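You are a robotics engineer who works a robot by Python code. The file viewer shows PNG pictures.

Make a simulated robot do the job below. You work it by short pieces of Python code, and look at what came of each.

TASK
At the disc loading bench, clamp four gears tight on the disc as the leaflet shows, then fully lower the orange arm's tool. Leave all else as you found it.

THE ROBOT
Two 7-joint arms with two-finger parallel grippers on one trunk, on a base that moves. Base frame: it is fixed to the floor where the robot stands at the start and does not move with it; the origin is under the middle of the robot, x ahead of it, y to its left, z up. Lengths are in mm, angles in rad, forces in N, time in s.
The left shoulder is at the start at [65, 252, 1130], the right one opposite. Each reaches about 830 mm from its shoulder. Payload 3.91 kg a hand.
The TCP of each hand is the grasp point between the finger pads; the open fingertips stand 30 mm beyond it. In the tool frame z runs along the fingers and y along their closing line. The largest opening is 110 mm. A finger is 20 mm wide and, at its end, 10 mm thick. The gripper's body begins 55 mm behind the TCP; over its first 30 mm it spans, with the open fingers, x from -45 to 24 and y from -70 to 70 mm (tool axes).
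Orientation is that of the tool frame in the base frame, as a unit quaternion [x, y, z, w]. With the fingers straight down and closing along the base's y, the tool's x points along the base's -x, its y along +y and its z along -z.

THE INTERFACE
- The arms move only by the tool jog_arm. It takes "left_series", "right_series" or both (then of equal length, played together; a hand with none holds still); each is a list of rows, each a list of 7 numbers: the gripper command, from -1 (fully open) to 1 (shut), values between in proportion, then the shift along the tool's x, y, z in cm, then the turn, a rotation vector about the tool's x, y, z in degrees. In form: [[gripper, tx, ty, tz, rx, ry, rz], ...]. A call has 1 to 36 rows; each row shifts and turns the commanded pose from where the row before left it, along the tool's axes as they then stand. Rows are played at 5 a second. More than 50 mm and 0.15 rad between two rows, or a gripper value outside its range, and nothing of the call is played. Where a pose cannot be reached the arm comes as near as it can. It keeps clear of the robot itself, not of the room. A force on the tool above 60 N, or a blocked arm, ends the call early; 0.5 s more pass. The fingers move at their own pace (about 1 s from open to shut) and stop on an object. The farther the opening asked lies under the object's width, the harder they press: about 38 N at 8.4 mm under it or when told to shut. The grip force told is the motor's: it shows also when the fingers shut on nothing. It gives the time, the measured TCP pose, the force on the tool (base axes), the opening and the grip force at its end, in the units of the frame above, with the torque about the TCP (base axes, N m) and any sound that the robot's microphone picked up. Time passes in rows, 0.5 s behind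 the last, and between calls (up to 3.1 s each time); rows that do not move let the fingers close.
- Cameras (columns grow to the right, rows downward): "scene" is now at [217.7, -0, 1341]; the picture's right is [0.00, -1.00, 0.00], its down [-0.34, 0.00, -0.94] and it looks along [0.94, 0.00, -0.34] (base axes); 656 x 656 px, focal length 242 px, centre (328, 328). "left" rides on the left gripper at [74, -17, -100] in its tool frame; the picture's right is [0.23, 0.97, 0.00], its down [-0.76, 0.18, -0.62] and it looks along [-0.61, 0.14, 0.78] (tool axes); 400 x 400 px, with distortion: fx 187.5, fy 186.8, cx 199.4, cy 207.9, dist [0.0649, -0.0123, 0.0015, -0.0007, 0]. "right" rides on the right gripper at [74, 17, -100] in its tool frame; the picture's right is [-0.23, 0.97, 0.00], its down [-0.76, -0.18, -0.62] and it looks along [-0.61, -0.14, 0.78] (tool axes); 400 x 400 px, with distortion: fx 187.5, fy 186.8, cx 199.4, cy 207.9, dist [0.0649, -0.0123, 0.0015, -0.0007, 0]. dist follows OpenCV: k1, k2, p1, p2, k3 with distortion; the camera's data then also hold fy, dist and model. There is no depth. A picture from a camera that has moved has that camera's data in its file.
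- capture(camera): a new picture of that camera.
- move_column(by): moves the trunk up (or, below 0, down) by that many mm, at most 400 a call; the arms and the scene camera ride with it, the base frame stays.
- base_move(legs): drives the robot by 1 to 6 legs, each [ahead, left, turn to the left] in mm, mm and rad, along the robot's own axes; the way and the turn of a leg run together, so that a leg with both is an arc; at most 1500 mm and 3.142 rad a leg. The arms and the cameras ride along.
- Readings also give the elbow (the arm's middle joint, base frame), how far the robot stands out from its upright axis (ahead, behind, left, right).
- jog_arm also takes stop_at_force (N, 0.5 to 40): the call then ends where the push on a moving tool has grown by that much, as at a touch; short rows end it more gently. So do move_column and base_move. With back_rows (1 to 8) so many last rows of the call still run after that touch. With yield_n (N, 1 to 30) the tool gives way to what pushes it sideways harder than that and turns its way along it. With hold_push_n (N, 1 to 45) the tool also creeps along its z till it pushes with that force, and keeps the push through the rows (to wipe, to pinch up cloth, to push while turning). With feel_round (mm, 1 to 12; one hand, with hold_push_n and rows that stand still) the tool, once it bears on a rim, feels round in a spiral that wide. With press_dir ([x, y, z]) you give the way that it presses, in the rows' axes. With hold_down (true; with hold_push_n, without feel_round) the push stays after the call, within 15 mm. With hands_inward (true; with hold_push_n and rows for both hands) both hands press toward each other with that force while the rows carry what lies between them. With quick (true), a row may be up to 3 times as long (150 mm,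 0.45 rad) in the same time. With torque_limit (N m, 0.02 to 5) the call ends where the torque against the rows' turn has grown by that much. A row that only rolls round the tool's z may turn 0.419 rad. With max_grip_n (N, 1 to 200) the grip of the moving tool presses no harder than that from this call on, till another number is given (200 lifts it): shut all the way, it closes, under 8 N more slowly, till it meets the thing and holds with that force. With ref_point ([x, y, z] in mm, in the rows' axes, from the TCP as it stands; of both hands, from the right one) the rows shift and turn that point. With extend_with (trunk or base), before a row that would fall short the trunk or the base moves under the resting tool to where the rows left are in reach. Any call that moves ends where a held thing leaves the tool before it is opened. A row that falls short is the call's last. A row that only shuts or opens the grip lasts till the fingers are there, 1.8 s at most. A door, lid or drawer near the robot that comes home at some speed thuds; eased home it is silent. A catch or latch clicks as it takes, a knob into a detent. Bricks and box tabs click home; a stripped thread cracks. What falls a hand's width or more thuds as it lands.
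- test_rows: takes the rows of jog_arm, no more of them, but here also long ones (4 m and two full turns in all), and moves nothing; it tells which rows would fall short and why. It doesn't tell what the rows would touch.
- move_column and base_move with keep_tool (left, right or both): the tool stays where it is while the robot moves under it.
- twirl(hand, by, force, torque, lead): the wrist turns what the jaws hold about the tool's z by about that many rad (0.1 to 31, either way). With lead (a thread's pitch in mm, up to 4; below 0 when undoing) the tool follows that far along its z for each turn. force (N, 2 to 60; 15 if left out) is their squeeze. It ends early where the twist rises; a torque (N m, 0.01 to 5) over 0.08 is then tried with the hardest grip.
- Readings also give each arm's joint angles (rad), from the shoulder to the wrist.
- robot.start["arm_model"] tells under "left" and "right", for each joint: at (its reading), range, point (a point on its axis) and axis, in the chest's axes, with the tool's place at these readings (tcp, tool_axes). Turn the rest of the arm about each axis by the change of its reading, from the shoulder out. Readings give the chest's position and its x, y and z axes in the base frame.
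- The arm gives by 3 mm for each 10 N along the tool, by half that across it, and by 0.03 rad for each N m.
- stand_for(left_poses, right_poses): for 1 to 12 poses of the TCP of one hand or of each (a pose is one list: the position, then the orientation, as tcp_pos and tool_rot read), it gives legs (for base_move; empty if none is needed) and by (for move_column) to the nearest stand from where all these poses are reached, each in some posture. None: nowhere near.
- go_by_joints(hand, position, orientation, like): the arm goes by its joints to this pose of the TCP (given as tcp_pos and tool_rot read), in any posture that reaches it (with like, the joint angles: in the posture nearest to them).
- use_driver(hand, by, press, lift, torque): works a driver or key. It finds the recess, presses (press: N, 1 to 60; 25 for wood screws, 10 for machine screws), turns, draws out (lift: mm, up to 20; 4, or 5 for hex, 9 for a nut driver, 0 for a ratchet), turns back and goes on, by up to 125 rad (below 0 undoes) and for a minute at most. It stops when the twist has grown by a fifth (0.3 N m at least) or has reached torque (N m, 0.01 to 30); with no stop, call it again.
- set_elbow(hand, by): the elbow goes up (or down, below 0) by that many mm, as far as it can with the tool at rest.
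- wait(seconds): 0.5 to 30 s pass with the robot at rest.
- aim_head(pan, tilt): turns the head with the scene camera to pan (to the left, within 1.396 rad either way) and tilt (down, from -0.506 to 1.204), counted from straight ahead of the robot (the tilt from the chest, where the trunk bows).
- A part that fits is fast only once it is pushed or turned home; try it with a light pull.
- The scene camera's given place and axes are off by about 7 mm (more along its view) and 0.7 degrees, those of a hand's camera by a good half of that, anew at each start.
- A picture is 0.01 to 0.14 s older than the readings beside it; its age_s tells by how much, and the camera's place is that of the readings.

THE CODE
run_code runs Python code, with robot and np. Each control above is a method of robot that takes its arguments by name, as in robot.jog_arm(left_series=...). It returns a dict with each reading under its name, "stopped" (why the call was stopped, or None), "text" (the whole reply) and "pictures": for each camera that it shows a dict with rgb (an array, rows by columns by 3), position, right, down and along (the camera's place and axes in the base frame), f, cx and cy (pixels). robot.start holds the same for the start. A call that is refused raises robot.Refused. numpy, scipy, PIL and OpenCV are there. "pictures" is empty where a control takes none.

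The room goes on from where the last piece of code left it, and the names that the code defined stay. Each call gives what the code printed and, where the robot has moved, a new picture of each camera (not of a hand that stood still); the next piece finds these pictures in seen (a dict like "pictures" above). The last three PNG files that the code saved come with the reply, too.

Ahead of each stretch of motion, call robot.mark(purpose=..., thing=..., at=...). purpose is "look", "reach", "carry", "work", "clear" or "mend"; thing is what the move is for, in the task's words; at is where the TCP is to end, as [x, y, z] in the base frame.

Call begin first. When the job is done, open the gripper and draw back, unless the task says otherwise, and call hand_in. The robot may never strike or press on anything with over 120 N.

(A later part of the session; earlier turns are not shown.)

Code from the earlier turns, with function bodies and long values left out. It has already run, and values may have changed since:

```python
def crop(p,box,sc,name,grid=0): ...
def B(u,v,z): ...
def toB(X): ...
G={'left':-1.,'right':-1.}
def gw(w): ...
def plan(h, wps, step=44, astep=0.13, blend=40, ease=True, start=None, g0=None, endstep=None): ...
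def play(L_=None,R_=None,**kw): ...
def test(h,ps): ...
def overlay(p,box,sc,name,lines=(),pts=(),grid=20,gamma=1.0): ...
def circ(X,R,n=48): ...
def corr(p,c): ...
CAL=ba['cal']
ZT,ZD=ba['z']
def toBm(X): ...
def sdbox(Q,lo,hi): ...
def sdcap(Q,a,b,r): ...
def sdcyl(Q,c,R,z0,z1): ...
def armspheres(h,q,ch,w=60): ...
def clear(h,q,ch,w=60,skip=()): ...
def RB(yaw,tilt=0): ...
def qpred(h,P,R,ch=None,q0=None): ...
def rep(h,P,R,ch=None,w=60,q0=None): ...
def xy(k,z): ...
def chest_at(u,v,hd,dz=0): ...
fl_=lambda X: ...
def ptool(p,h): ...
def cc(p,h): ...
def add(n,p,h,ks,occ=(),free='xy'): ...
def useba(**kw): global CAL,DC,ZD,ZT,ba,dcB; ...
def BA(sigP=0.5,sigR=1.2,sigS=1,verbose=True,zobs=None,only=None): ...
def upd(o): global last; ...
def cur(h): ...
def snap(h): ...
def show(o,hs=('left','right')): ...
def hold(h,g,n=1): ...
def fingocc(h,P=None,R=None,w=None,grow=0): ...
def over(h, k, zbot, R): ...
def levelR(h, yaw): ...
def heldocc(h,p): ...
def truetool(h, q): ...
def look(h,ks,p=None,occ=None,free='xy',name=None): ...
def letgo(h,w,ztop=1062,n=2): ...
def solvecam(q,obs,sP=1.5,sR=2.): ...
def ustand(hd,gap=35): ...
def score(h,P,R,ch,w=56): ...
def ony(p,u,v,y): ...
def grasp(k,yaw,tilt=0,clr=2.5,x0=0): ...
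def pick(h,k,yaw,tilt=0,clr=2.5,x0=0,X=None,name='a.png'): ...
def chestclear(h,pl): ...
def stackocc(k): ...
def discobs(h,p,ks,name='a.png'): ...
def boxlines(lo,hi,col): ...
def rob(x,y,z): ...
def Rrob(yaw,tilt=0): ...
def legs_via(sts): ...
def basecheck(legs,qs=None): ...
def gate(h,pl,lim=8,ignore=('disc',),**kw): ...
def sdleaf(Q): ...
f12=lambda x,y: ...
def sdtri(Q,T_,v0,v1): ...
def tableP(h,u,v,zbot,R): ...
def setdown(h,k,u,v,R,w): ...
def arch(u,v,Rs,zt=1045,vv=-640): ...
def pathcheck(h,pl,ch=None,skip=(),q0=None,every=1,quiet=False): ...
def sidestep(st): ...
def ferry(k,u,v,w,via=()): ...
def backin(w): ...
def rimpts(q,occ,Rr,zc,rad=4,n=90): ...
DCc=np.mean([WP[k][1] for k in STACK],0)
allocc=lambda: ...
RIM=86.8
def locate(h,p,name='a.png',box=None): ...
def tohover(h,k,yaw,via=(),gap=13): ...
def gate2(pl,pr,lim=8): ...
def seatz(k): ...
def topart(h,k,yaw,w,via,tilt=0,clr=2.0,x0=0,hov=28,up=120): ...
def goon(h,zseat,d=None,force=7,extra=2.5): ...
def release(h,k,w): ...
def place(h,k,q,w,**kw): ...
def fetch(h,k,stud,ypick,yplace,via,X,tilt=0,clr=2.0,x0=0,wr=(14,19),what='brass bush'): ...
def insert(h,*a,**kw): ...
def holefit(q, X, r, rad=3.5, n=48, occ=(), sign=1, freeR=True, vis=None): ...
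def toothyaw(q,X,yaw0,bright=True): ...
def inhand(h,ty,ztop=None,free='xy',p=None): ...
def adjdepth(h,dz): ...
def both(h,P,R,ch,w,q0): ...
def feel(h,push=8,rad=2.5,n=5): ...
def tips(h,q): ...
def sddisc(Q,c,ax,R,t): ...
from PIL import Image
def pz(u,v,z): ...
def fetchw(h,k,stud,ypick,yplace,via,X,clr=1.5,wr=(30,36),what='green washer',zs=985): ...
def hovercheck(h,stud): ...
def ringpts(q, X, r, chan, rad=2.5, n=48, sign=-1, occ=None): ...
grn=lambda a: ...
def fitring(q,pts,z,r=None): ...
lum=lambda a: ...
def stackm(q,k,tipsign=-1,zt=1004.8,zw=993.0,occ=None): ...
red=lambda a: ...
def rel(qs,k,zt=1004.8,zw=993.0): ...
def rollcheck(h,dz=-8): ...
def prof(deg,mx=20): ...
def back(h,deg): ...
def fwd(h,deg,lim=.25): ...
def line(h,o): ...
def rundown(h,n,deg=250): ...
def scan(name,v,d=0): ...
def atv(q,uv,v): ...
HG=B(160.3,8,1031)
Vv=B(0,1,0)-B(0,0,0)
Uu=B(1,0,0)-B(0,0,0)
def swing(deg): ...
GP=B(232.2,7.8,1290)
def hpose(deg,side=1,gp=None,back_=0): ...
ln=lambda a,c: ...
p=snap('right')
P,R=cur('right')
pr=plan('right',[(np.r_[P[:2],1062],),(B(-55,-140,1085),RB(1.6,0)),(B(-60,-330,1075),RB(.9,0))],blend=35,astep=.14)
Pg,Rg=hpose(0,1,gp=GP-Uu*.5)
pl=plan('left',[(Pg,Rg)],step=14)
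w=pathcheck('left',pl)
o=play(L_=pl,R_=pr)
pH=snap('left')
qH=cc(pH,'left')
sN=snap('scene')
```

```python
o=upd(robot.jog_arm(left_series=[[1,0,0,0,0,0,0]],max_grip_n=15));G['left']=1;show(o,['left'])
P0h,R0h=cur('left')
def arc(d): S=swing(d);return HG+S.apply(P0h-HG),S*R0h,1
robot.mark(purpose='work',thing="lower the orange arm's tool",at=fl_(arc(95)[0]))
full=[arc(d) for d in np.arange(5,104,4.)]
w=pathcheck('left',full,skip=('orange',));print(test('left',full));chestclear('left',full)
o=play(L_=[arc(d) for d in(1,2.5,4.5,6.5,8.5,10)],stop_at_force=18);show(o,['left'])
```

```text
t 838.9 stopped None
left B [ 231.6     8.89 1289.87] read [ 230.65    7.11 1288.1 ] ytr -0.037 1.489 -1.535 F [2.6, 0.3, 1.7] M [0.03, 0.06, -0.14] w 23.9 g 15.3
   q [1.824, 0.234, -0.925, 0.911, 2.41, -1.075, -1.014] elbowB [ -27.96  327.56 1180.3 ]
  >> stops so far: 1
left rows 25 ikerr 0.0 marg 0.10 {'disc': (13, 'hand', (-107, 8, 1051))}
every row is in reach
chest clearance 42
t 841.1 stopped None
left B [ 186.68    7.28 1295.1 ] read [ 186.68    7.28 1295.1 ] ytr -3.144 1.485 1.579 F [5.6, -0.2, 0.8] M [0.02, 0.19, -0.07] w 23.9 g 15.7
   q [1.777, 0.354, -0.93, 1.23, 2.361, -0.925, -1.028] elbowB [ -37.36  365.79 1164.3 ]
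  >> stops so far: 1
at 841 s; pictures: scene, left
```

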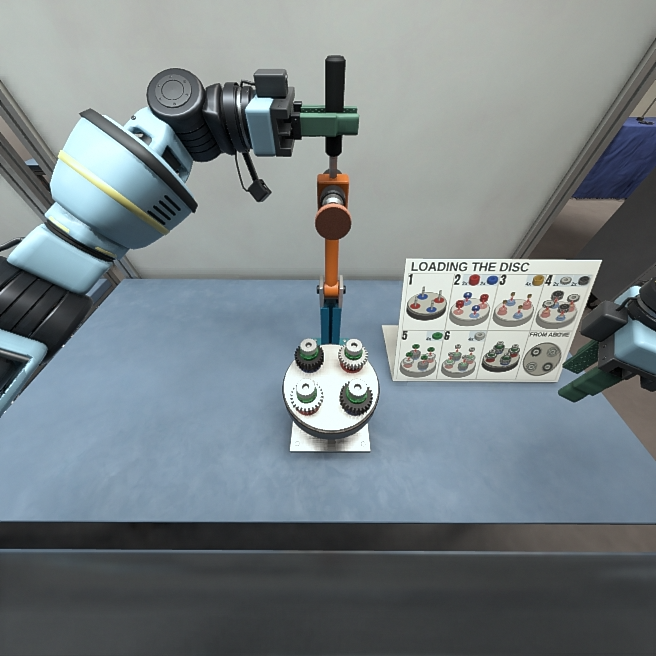

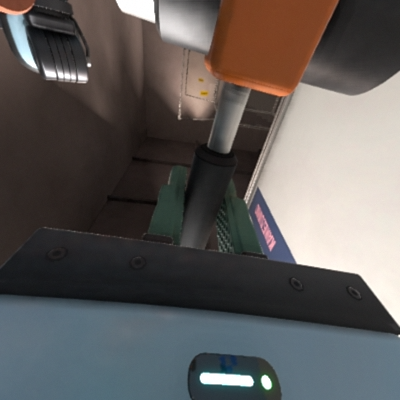

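```python
ds=[12,15.5,20,25,30,35,40,45,50,55,60,65,69.5,73.5,77,79.5,81]
ps=[arc(d) for d in ds];print(test('left',ps))
o=play(L_=ps);show(o,['left'])
sN=snap('scene');crop(sN,(230,280,430,520),5,'a.png')
```

```text
every row is in reach
t 845.0 stopped None
left B [ -83.98    9.15 1141.7 ] read [ -83.98    9.15 1141.7 ] ytr -3.139 0.235 1.571 F [-0.1, -2.3, 0.4] M [0.02, 0.22, 0.08] w 24.2 g 16.1
   q [1.309, 0.799, -1.101, 2.403, 1.62, -0.319, -1.662] elbowB [-143.27  488.09 1058.1 ]
  >> stops so far: 1
at 845 s; pictures: scene, left, a.png
```

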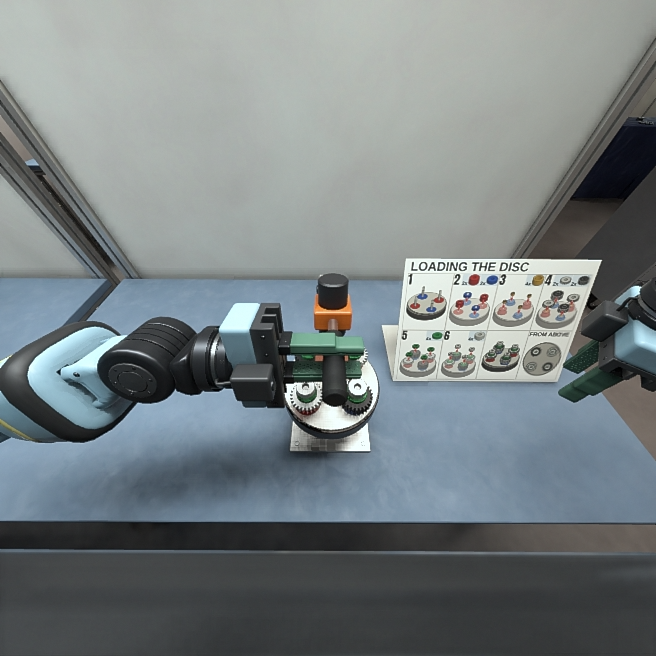

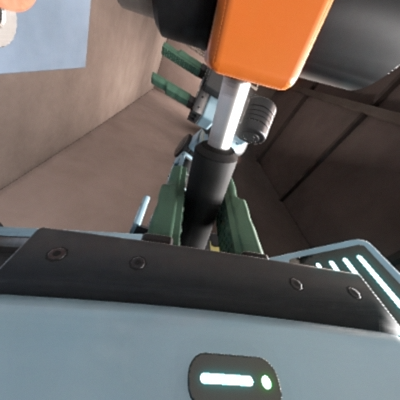

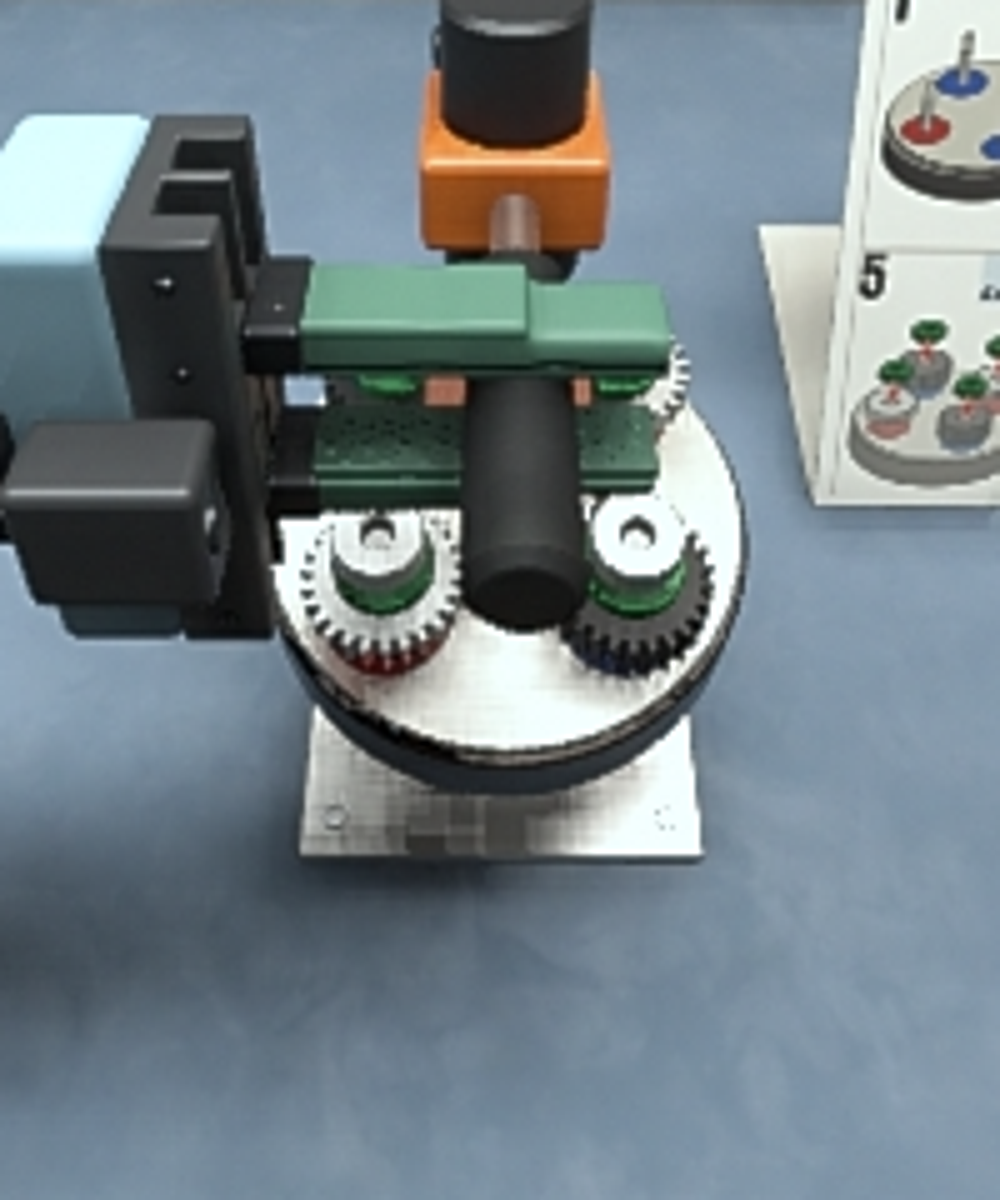

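```python
ps=[arc(d) for d in np.arange(82,103.1,1.0)];print(test('left',ps))
o=play(L_=ps,stop_at_force=13);show(o,['left'])
def angle():
    a=toB(cur('left')[0])-toB(HG);b=toB(P0h)-toB(HG);return np.degrees(np.arctan2(a[2],a[0])-np.arctan2(b[2],b[0]))%360
print('angle',angle())
sN=snap('scene');crop(sN,(230,280,430,520),5,'a.png')
```

```text
every row is in reach
t 848.8 stopped stopped in row 17 (left hand): the force on the tool changed by as much as was asked; the commanded pose now lies on the row's line, as far along as the tool got
left B [-103.84   10.23 1077.6 ] read [-103.84   10.23 1077.6 ] ytr -3.140 -0.010 1.572 F [1.0, -0.8, 2.0] M [0.07, 0.27, 0.08] w 24.2 g 15.7
   q [1.122, 0.815, -1.157, 2.405, 1.639, -0.276, -2.15] elbowB [-176.72  494.97 1022.  ]
  >> stops so far: 1
  >> stopped in row 17 (left hand): the force on the tool changed by as much as was asked; the commanded pose now lies on the row's line, as far along as the tool got
angle 95.39344703197696
at 849 s; pictures: scene, left, a.png
```

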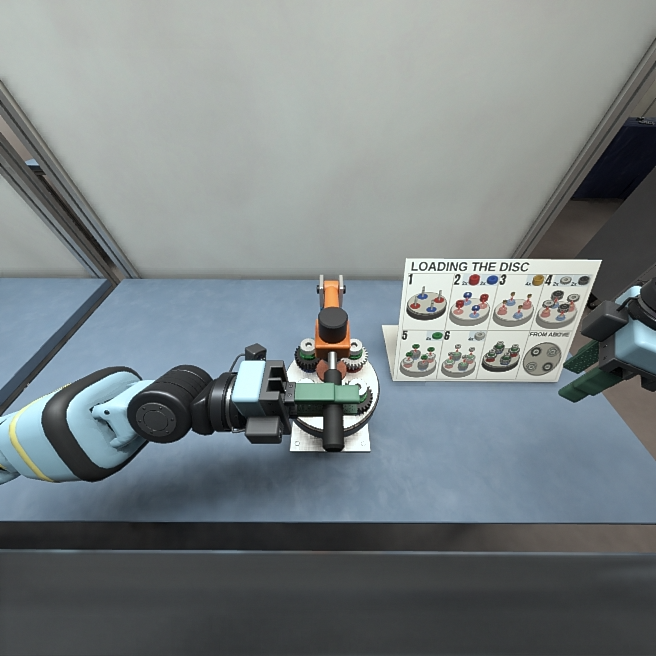

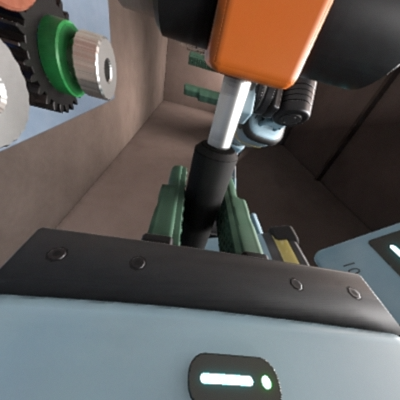

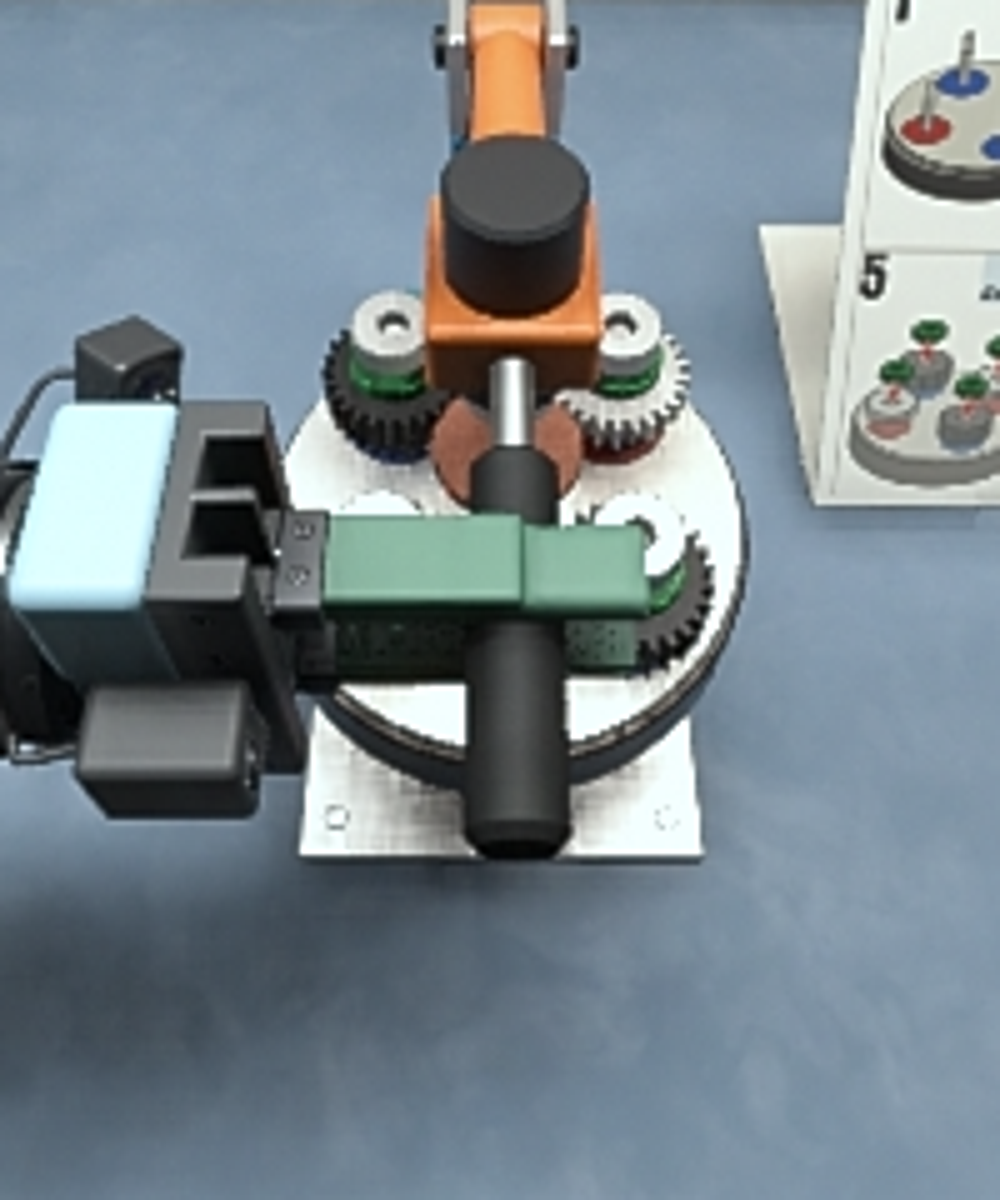

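```python
q=corr(sN,CAL['scene']);S=swing(95)
T=lambda *a:HG+S.apply(B(*a)-HG)
print(toB(T(273.5,8,1191.6)),toB(T(136.3,8,1203)))
overlay(q,(270,265,400,465),6,'a.png',[(circ(T(273.5,8,1191.6),18),'lime'),(circ(T(141,8,1202.6),26),'cyan'),(np.linspace(T(229.5,7.7,1251),T(235.6,8,1343),8),'yellow'),(circ(np.r_[DCc[:2],ZD],RIM,90),'yellow')],grid=0)
p=snap('left');crop(p,(0,0,130,150),7,'b.png')
```

```text
[  -9.55    8.   1129.77] [ -8.95   8.   992.1 ]
at 849 s; pictures: a.png, b.png
```

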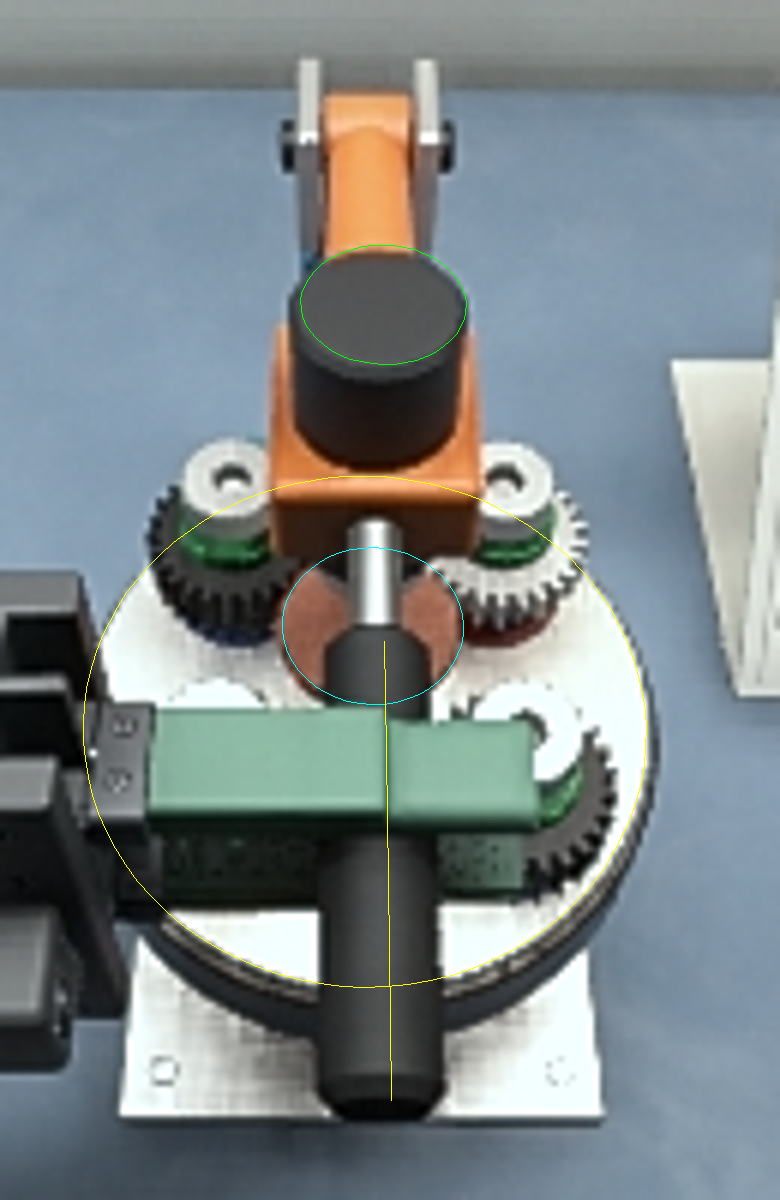

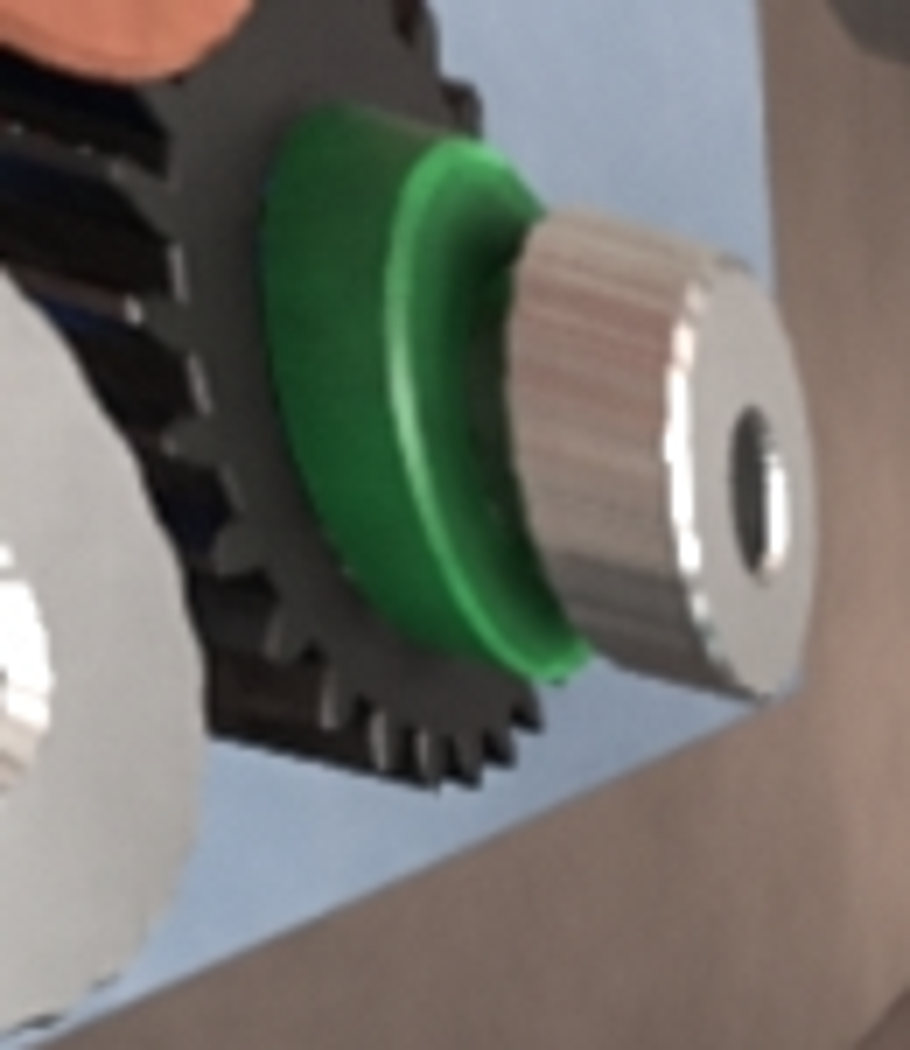

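```python
P,R=cur('left');g=gw(56)
ps=plan('left',[(P+Vv*62+Uu*12,R,g),(B(-15,190,1110),R,g)],blend=30,g0=g,step=36)
w=pathcheck('left',ps,skip=('orange',));t=test('left',ps);print(t);assert 'every row' in t and min([v[0] for v in w.values()]+[99])>8 and chestclear('left',ps)>15
robot.mark(purpose='clear',thing="the orange arm's handle",at=fl_(ps[-1][0]))
o=play(L_=[(P,R,g)]+ps,max_grip_n=200);show(o)
sN2=snap('scene');q=corr(sN2,CAL['scene'])
overlay(q,(270,265,400,465),6,'a.png',[(circ(T(273.5,8,1191.6),18),'lime'),(circ(T(141,8,1202.6),26),'cyan'),(np.linspace(T(229.5,7.7,1251),T(235.6,8,1343),8),'yellow')],grid=0)
p=snap('left');Image.fromarray(np.rot90(p['rgb'],1).copy()).resize((1000,1000),Image.LANCZOS).save('b.png')
```

```text
left rows 9 ikerr 0.0 marg 0.11 {'disc': (25, 'hand', (-99, 24, 1078))}
every row is in reach
chest clearance 45
t 851.5 stopped None
left B [ -16.05  188.92 1109.6 ] read [ -16.05  188.92 1109.6 ] ytr -3.140 -0.010 1.572 F [0.3, -0.3, 0.2] M [0.0, 0.0, 0.02] w 55.9 g 0.2
   q [0.667, 0.888, -0.237, 2.115, 2.332, -1.007, -2.639] elbowB [-261.42  524.76  995.  ]
right B [ -59.81 -330.17 1075.4 ] read [ -60.33 -330.9  1075.3 ] ytr 0.904 0.003 0.001 F [-0.4, 0.4, 0.8] M [-0.01, -0.01, 0.02] w 45.9 g 0.0
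   q [1.944, 1.368, -1.33, 2.274, 1.74, -1.761, 0.01] elbowB [-264.73 -550.42 1201.  ]
  >> stops so far: 1
at 851 s; pictures: scene, left, a.png, b.png
```

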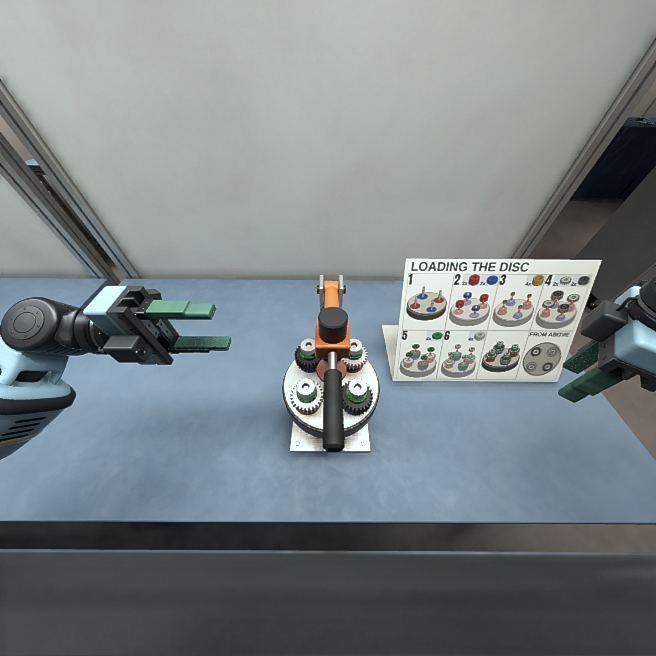

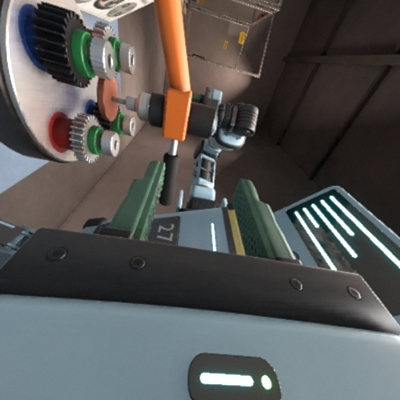

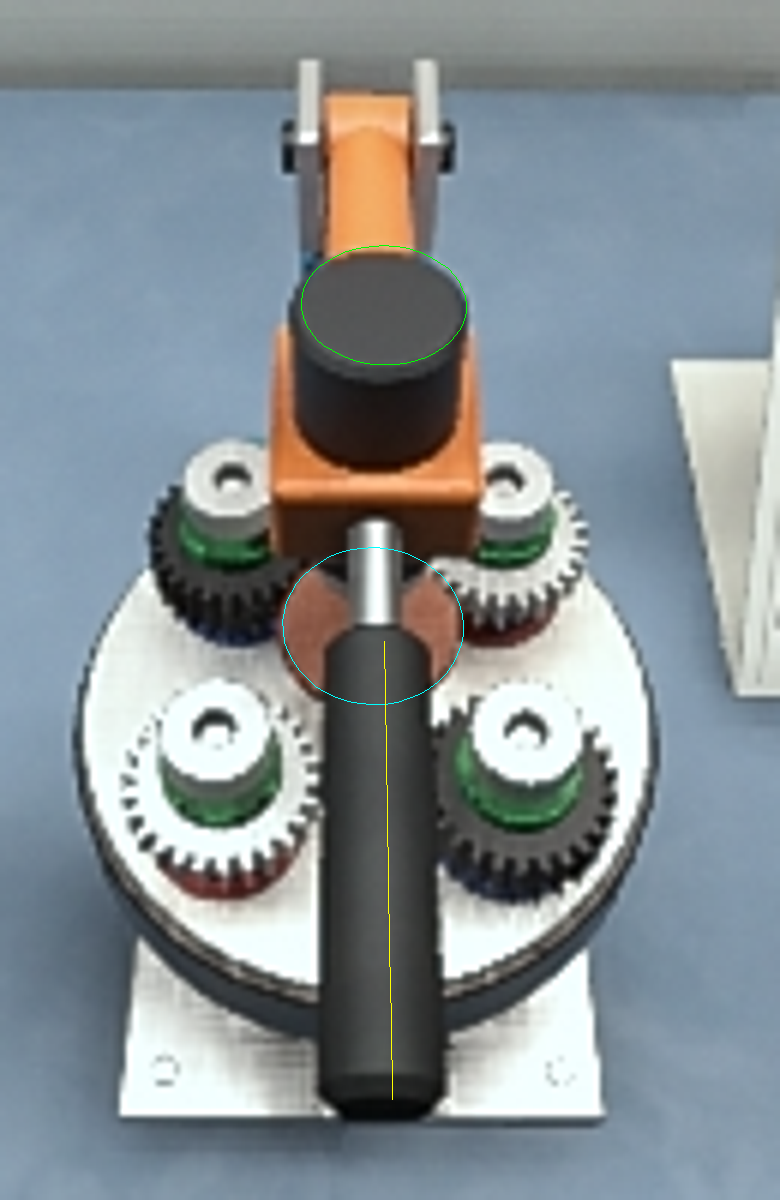

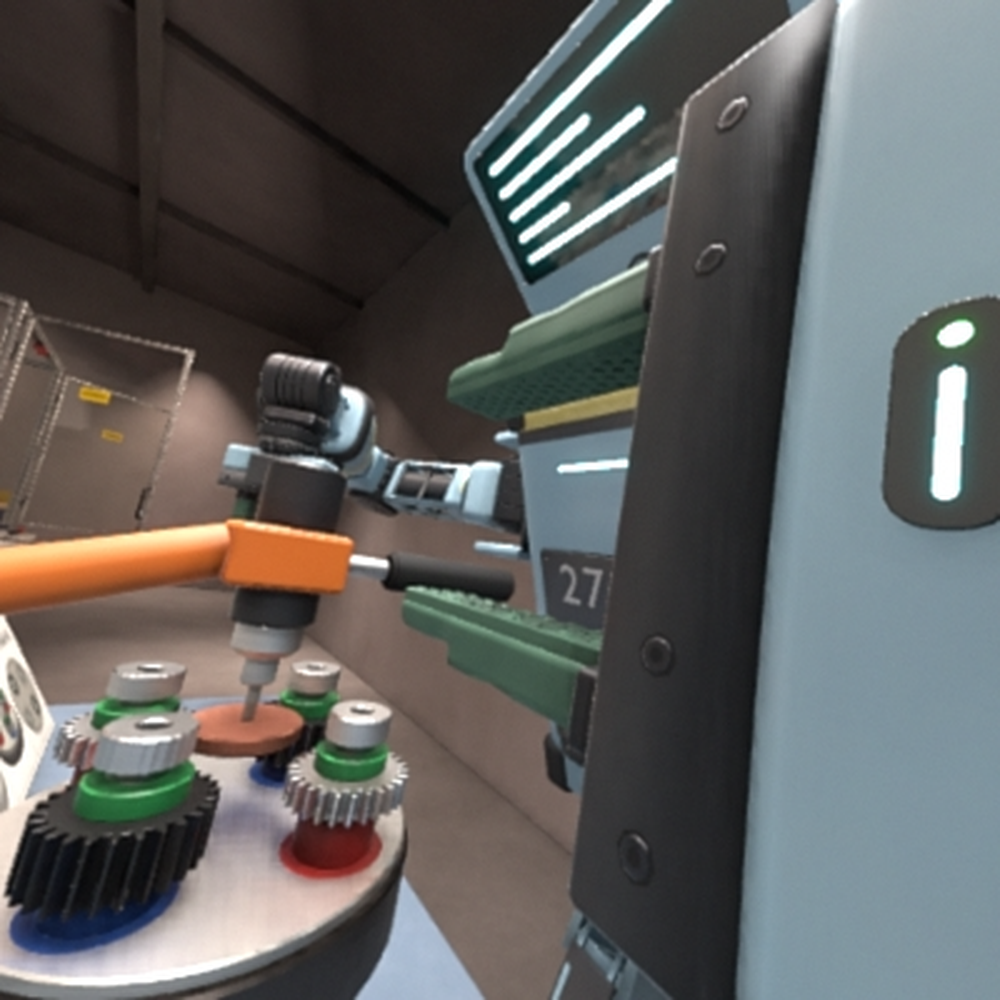

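```python
im=np.rot90(p['rgb'],1).copy();crop(im,(0,245,175,395),7,'a.png')
pr_=snap('right');Image.fromarray(np.rot90(pr_['rgb'],2).copy()).crop((180,130,400,330)).resize((1100,1000),Image.BICUBIC).save('b.png')
sN3=snap('scene');print('arm picture change',np.abs(sN3['rgb'][300:455,315:352].astype(float)-sN2['rgb'][300:455,315:352]).mean())
crop(sN3,(400,255,605,385),6,'c.png')
```

```text
arm picture change 0.7807032839290904
at 851 s; pictures: a.png, b.png, c.png
```

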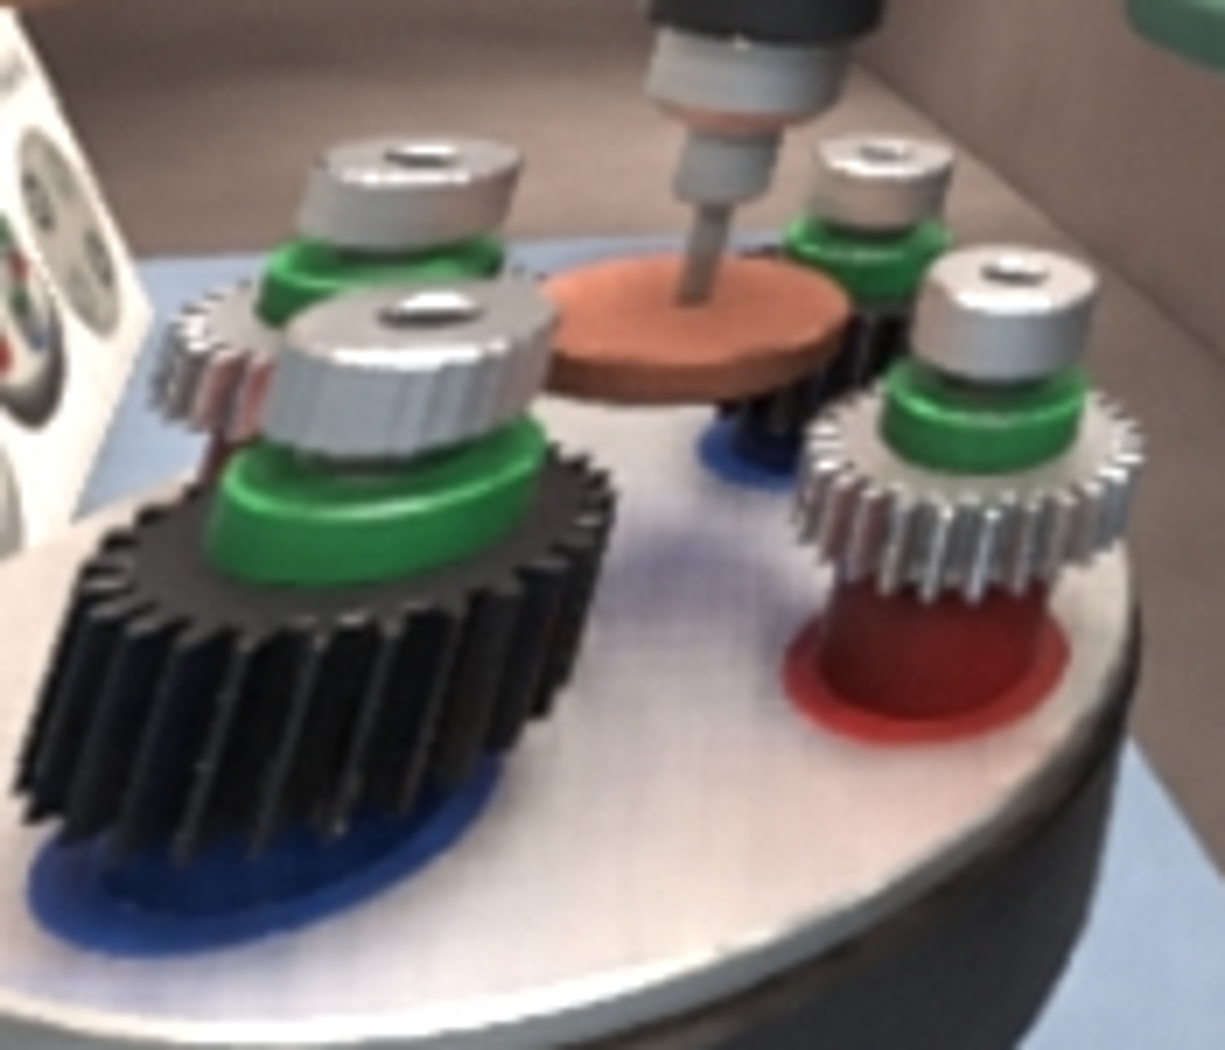

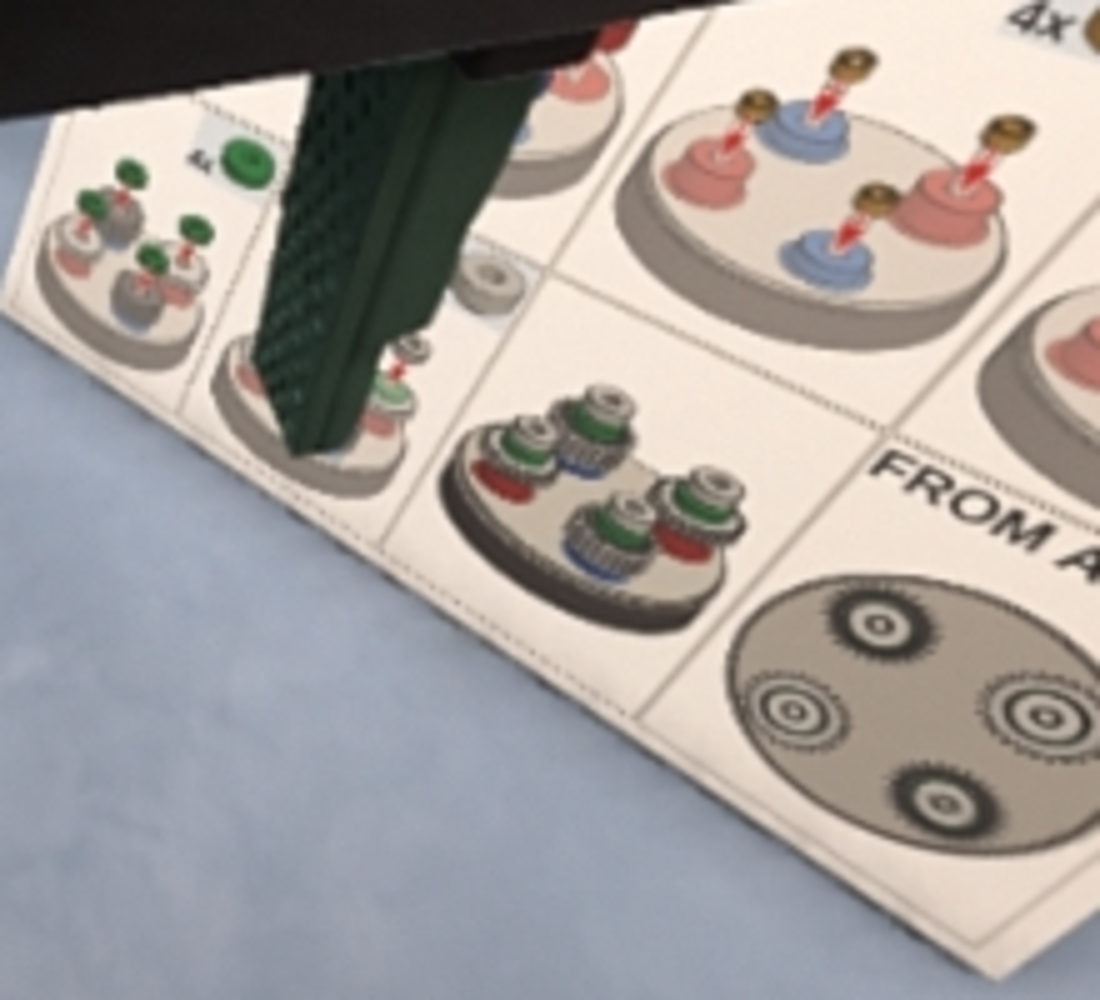

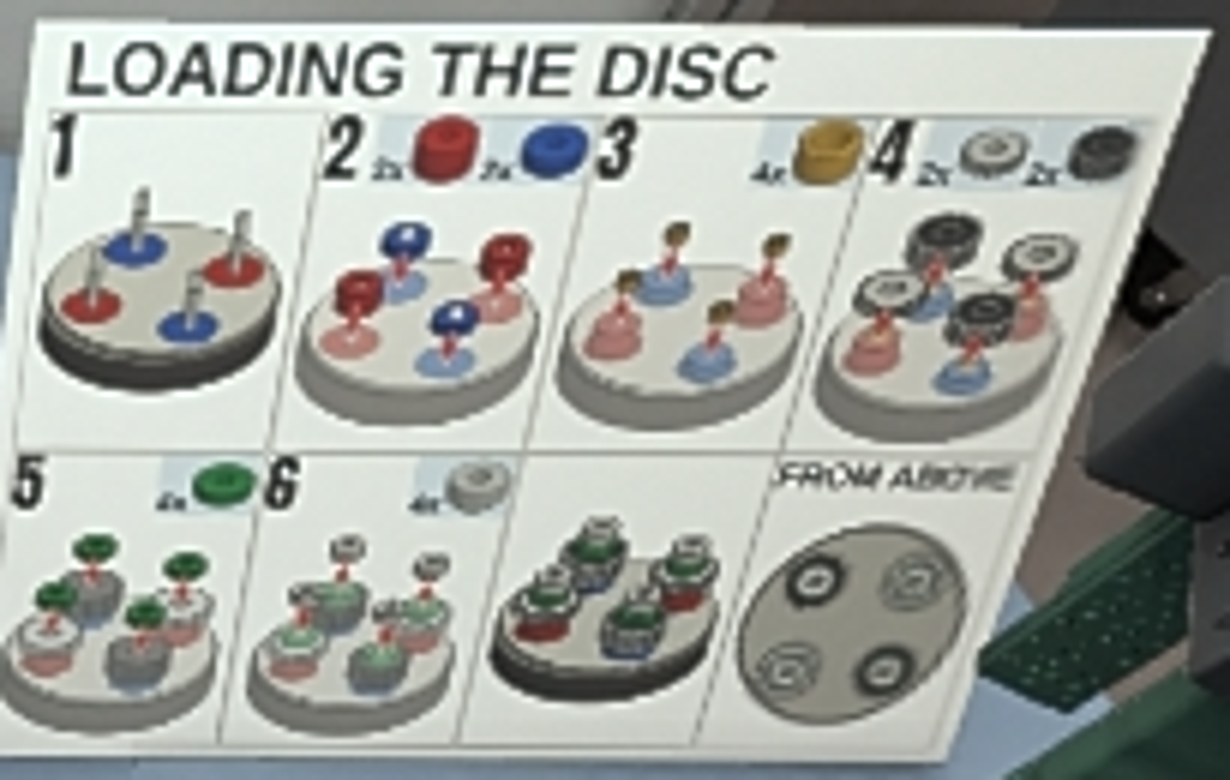

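Request:
hand_in()

```text
Handed in.
```

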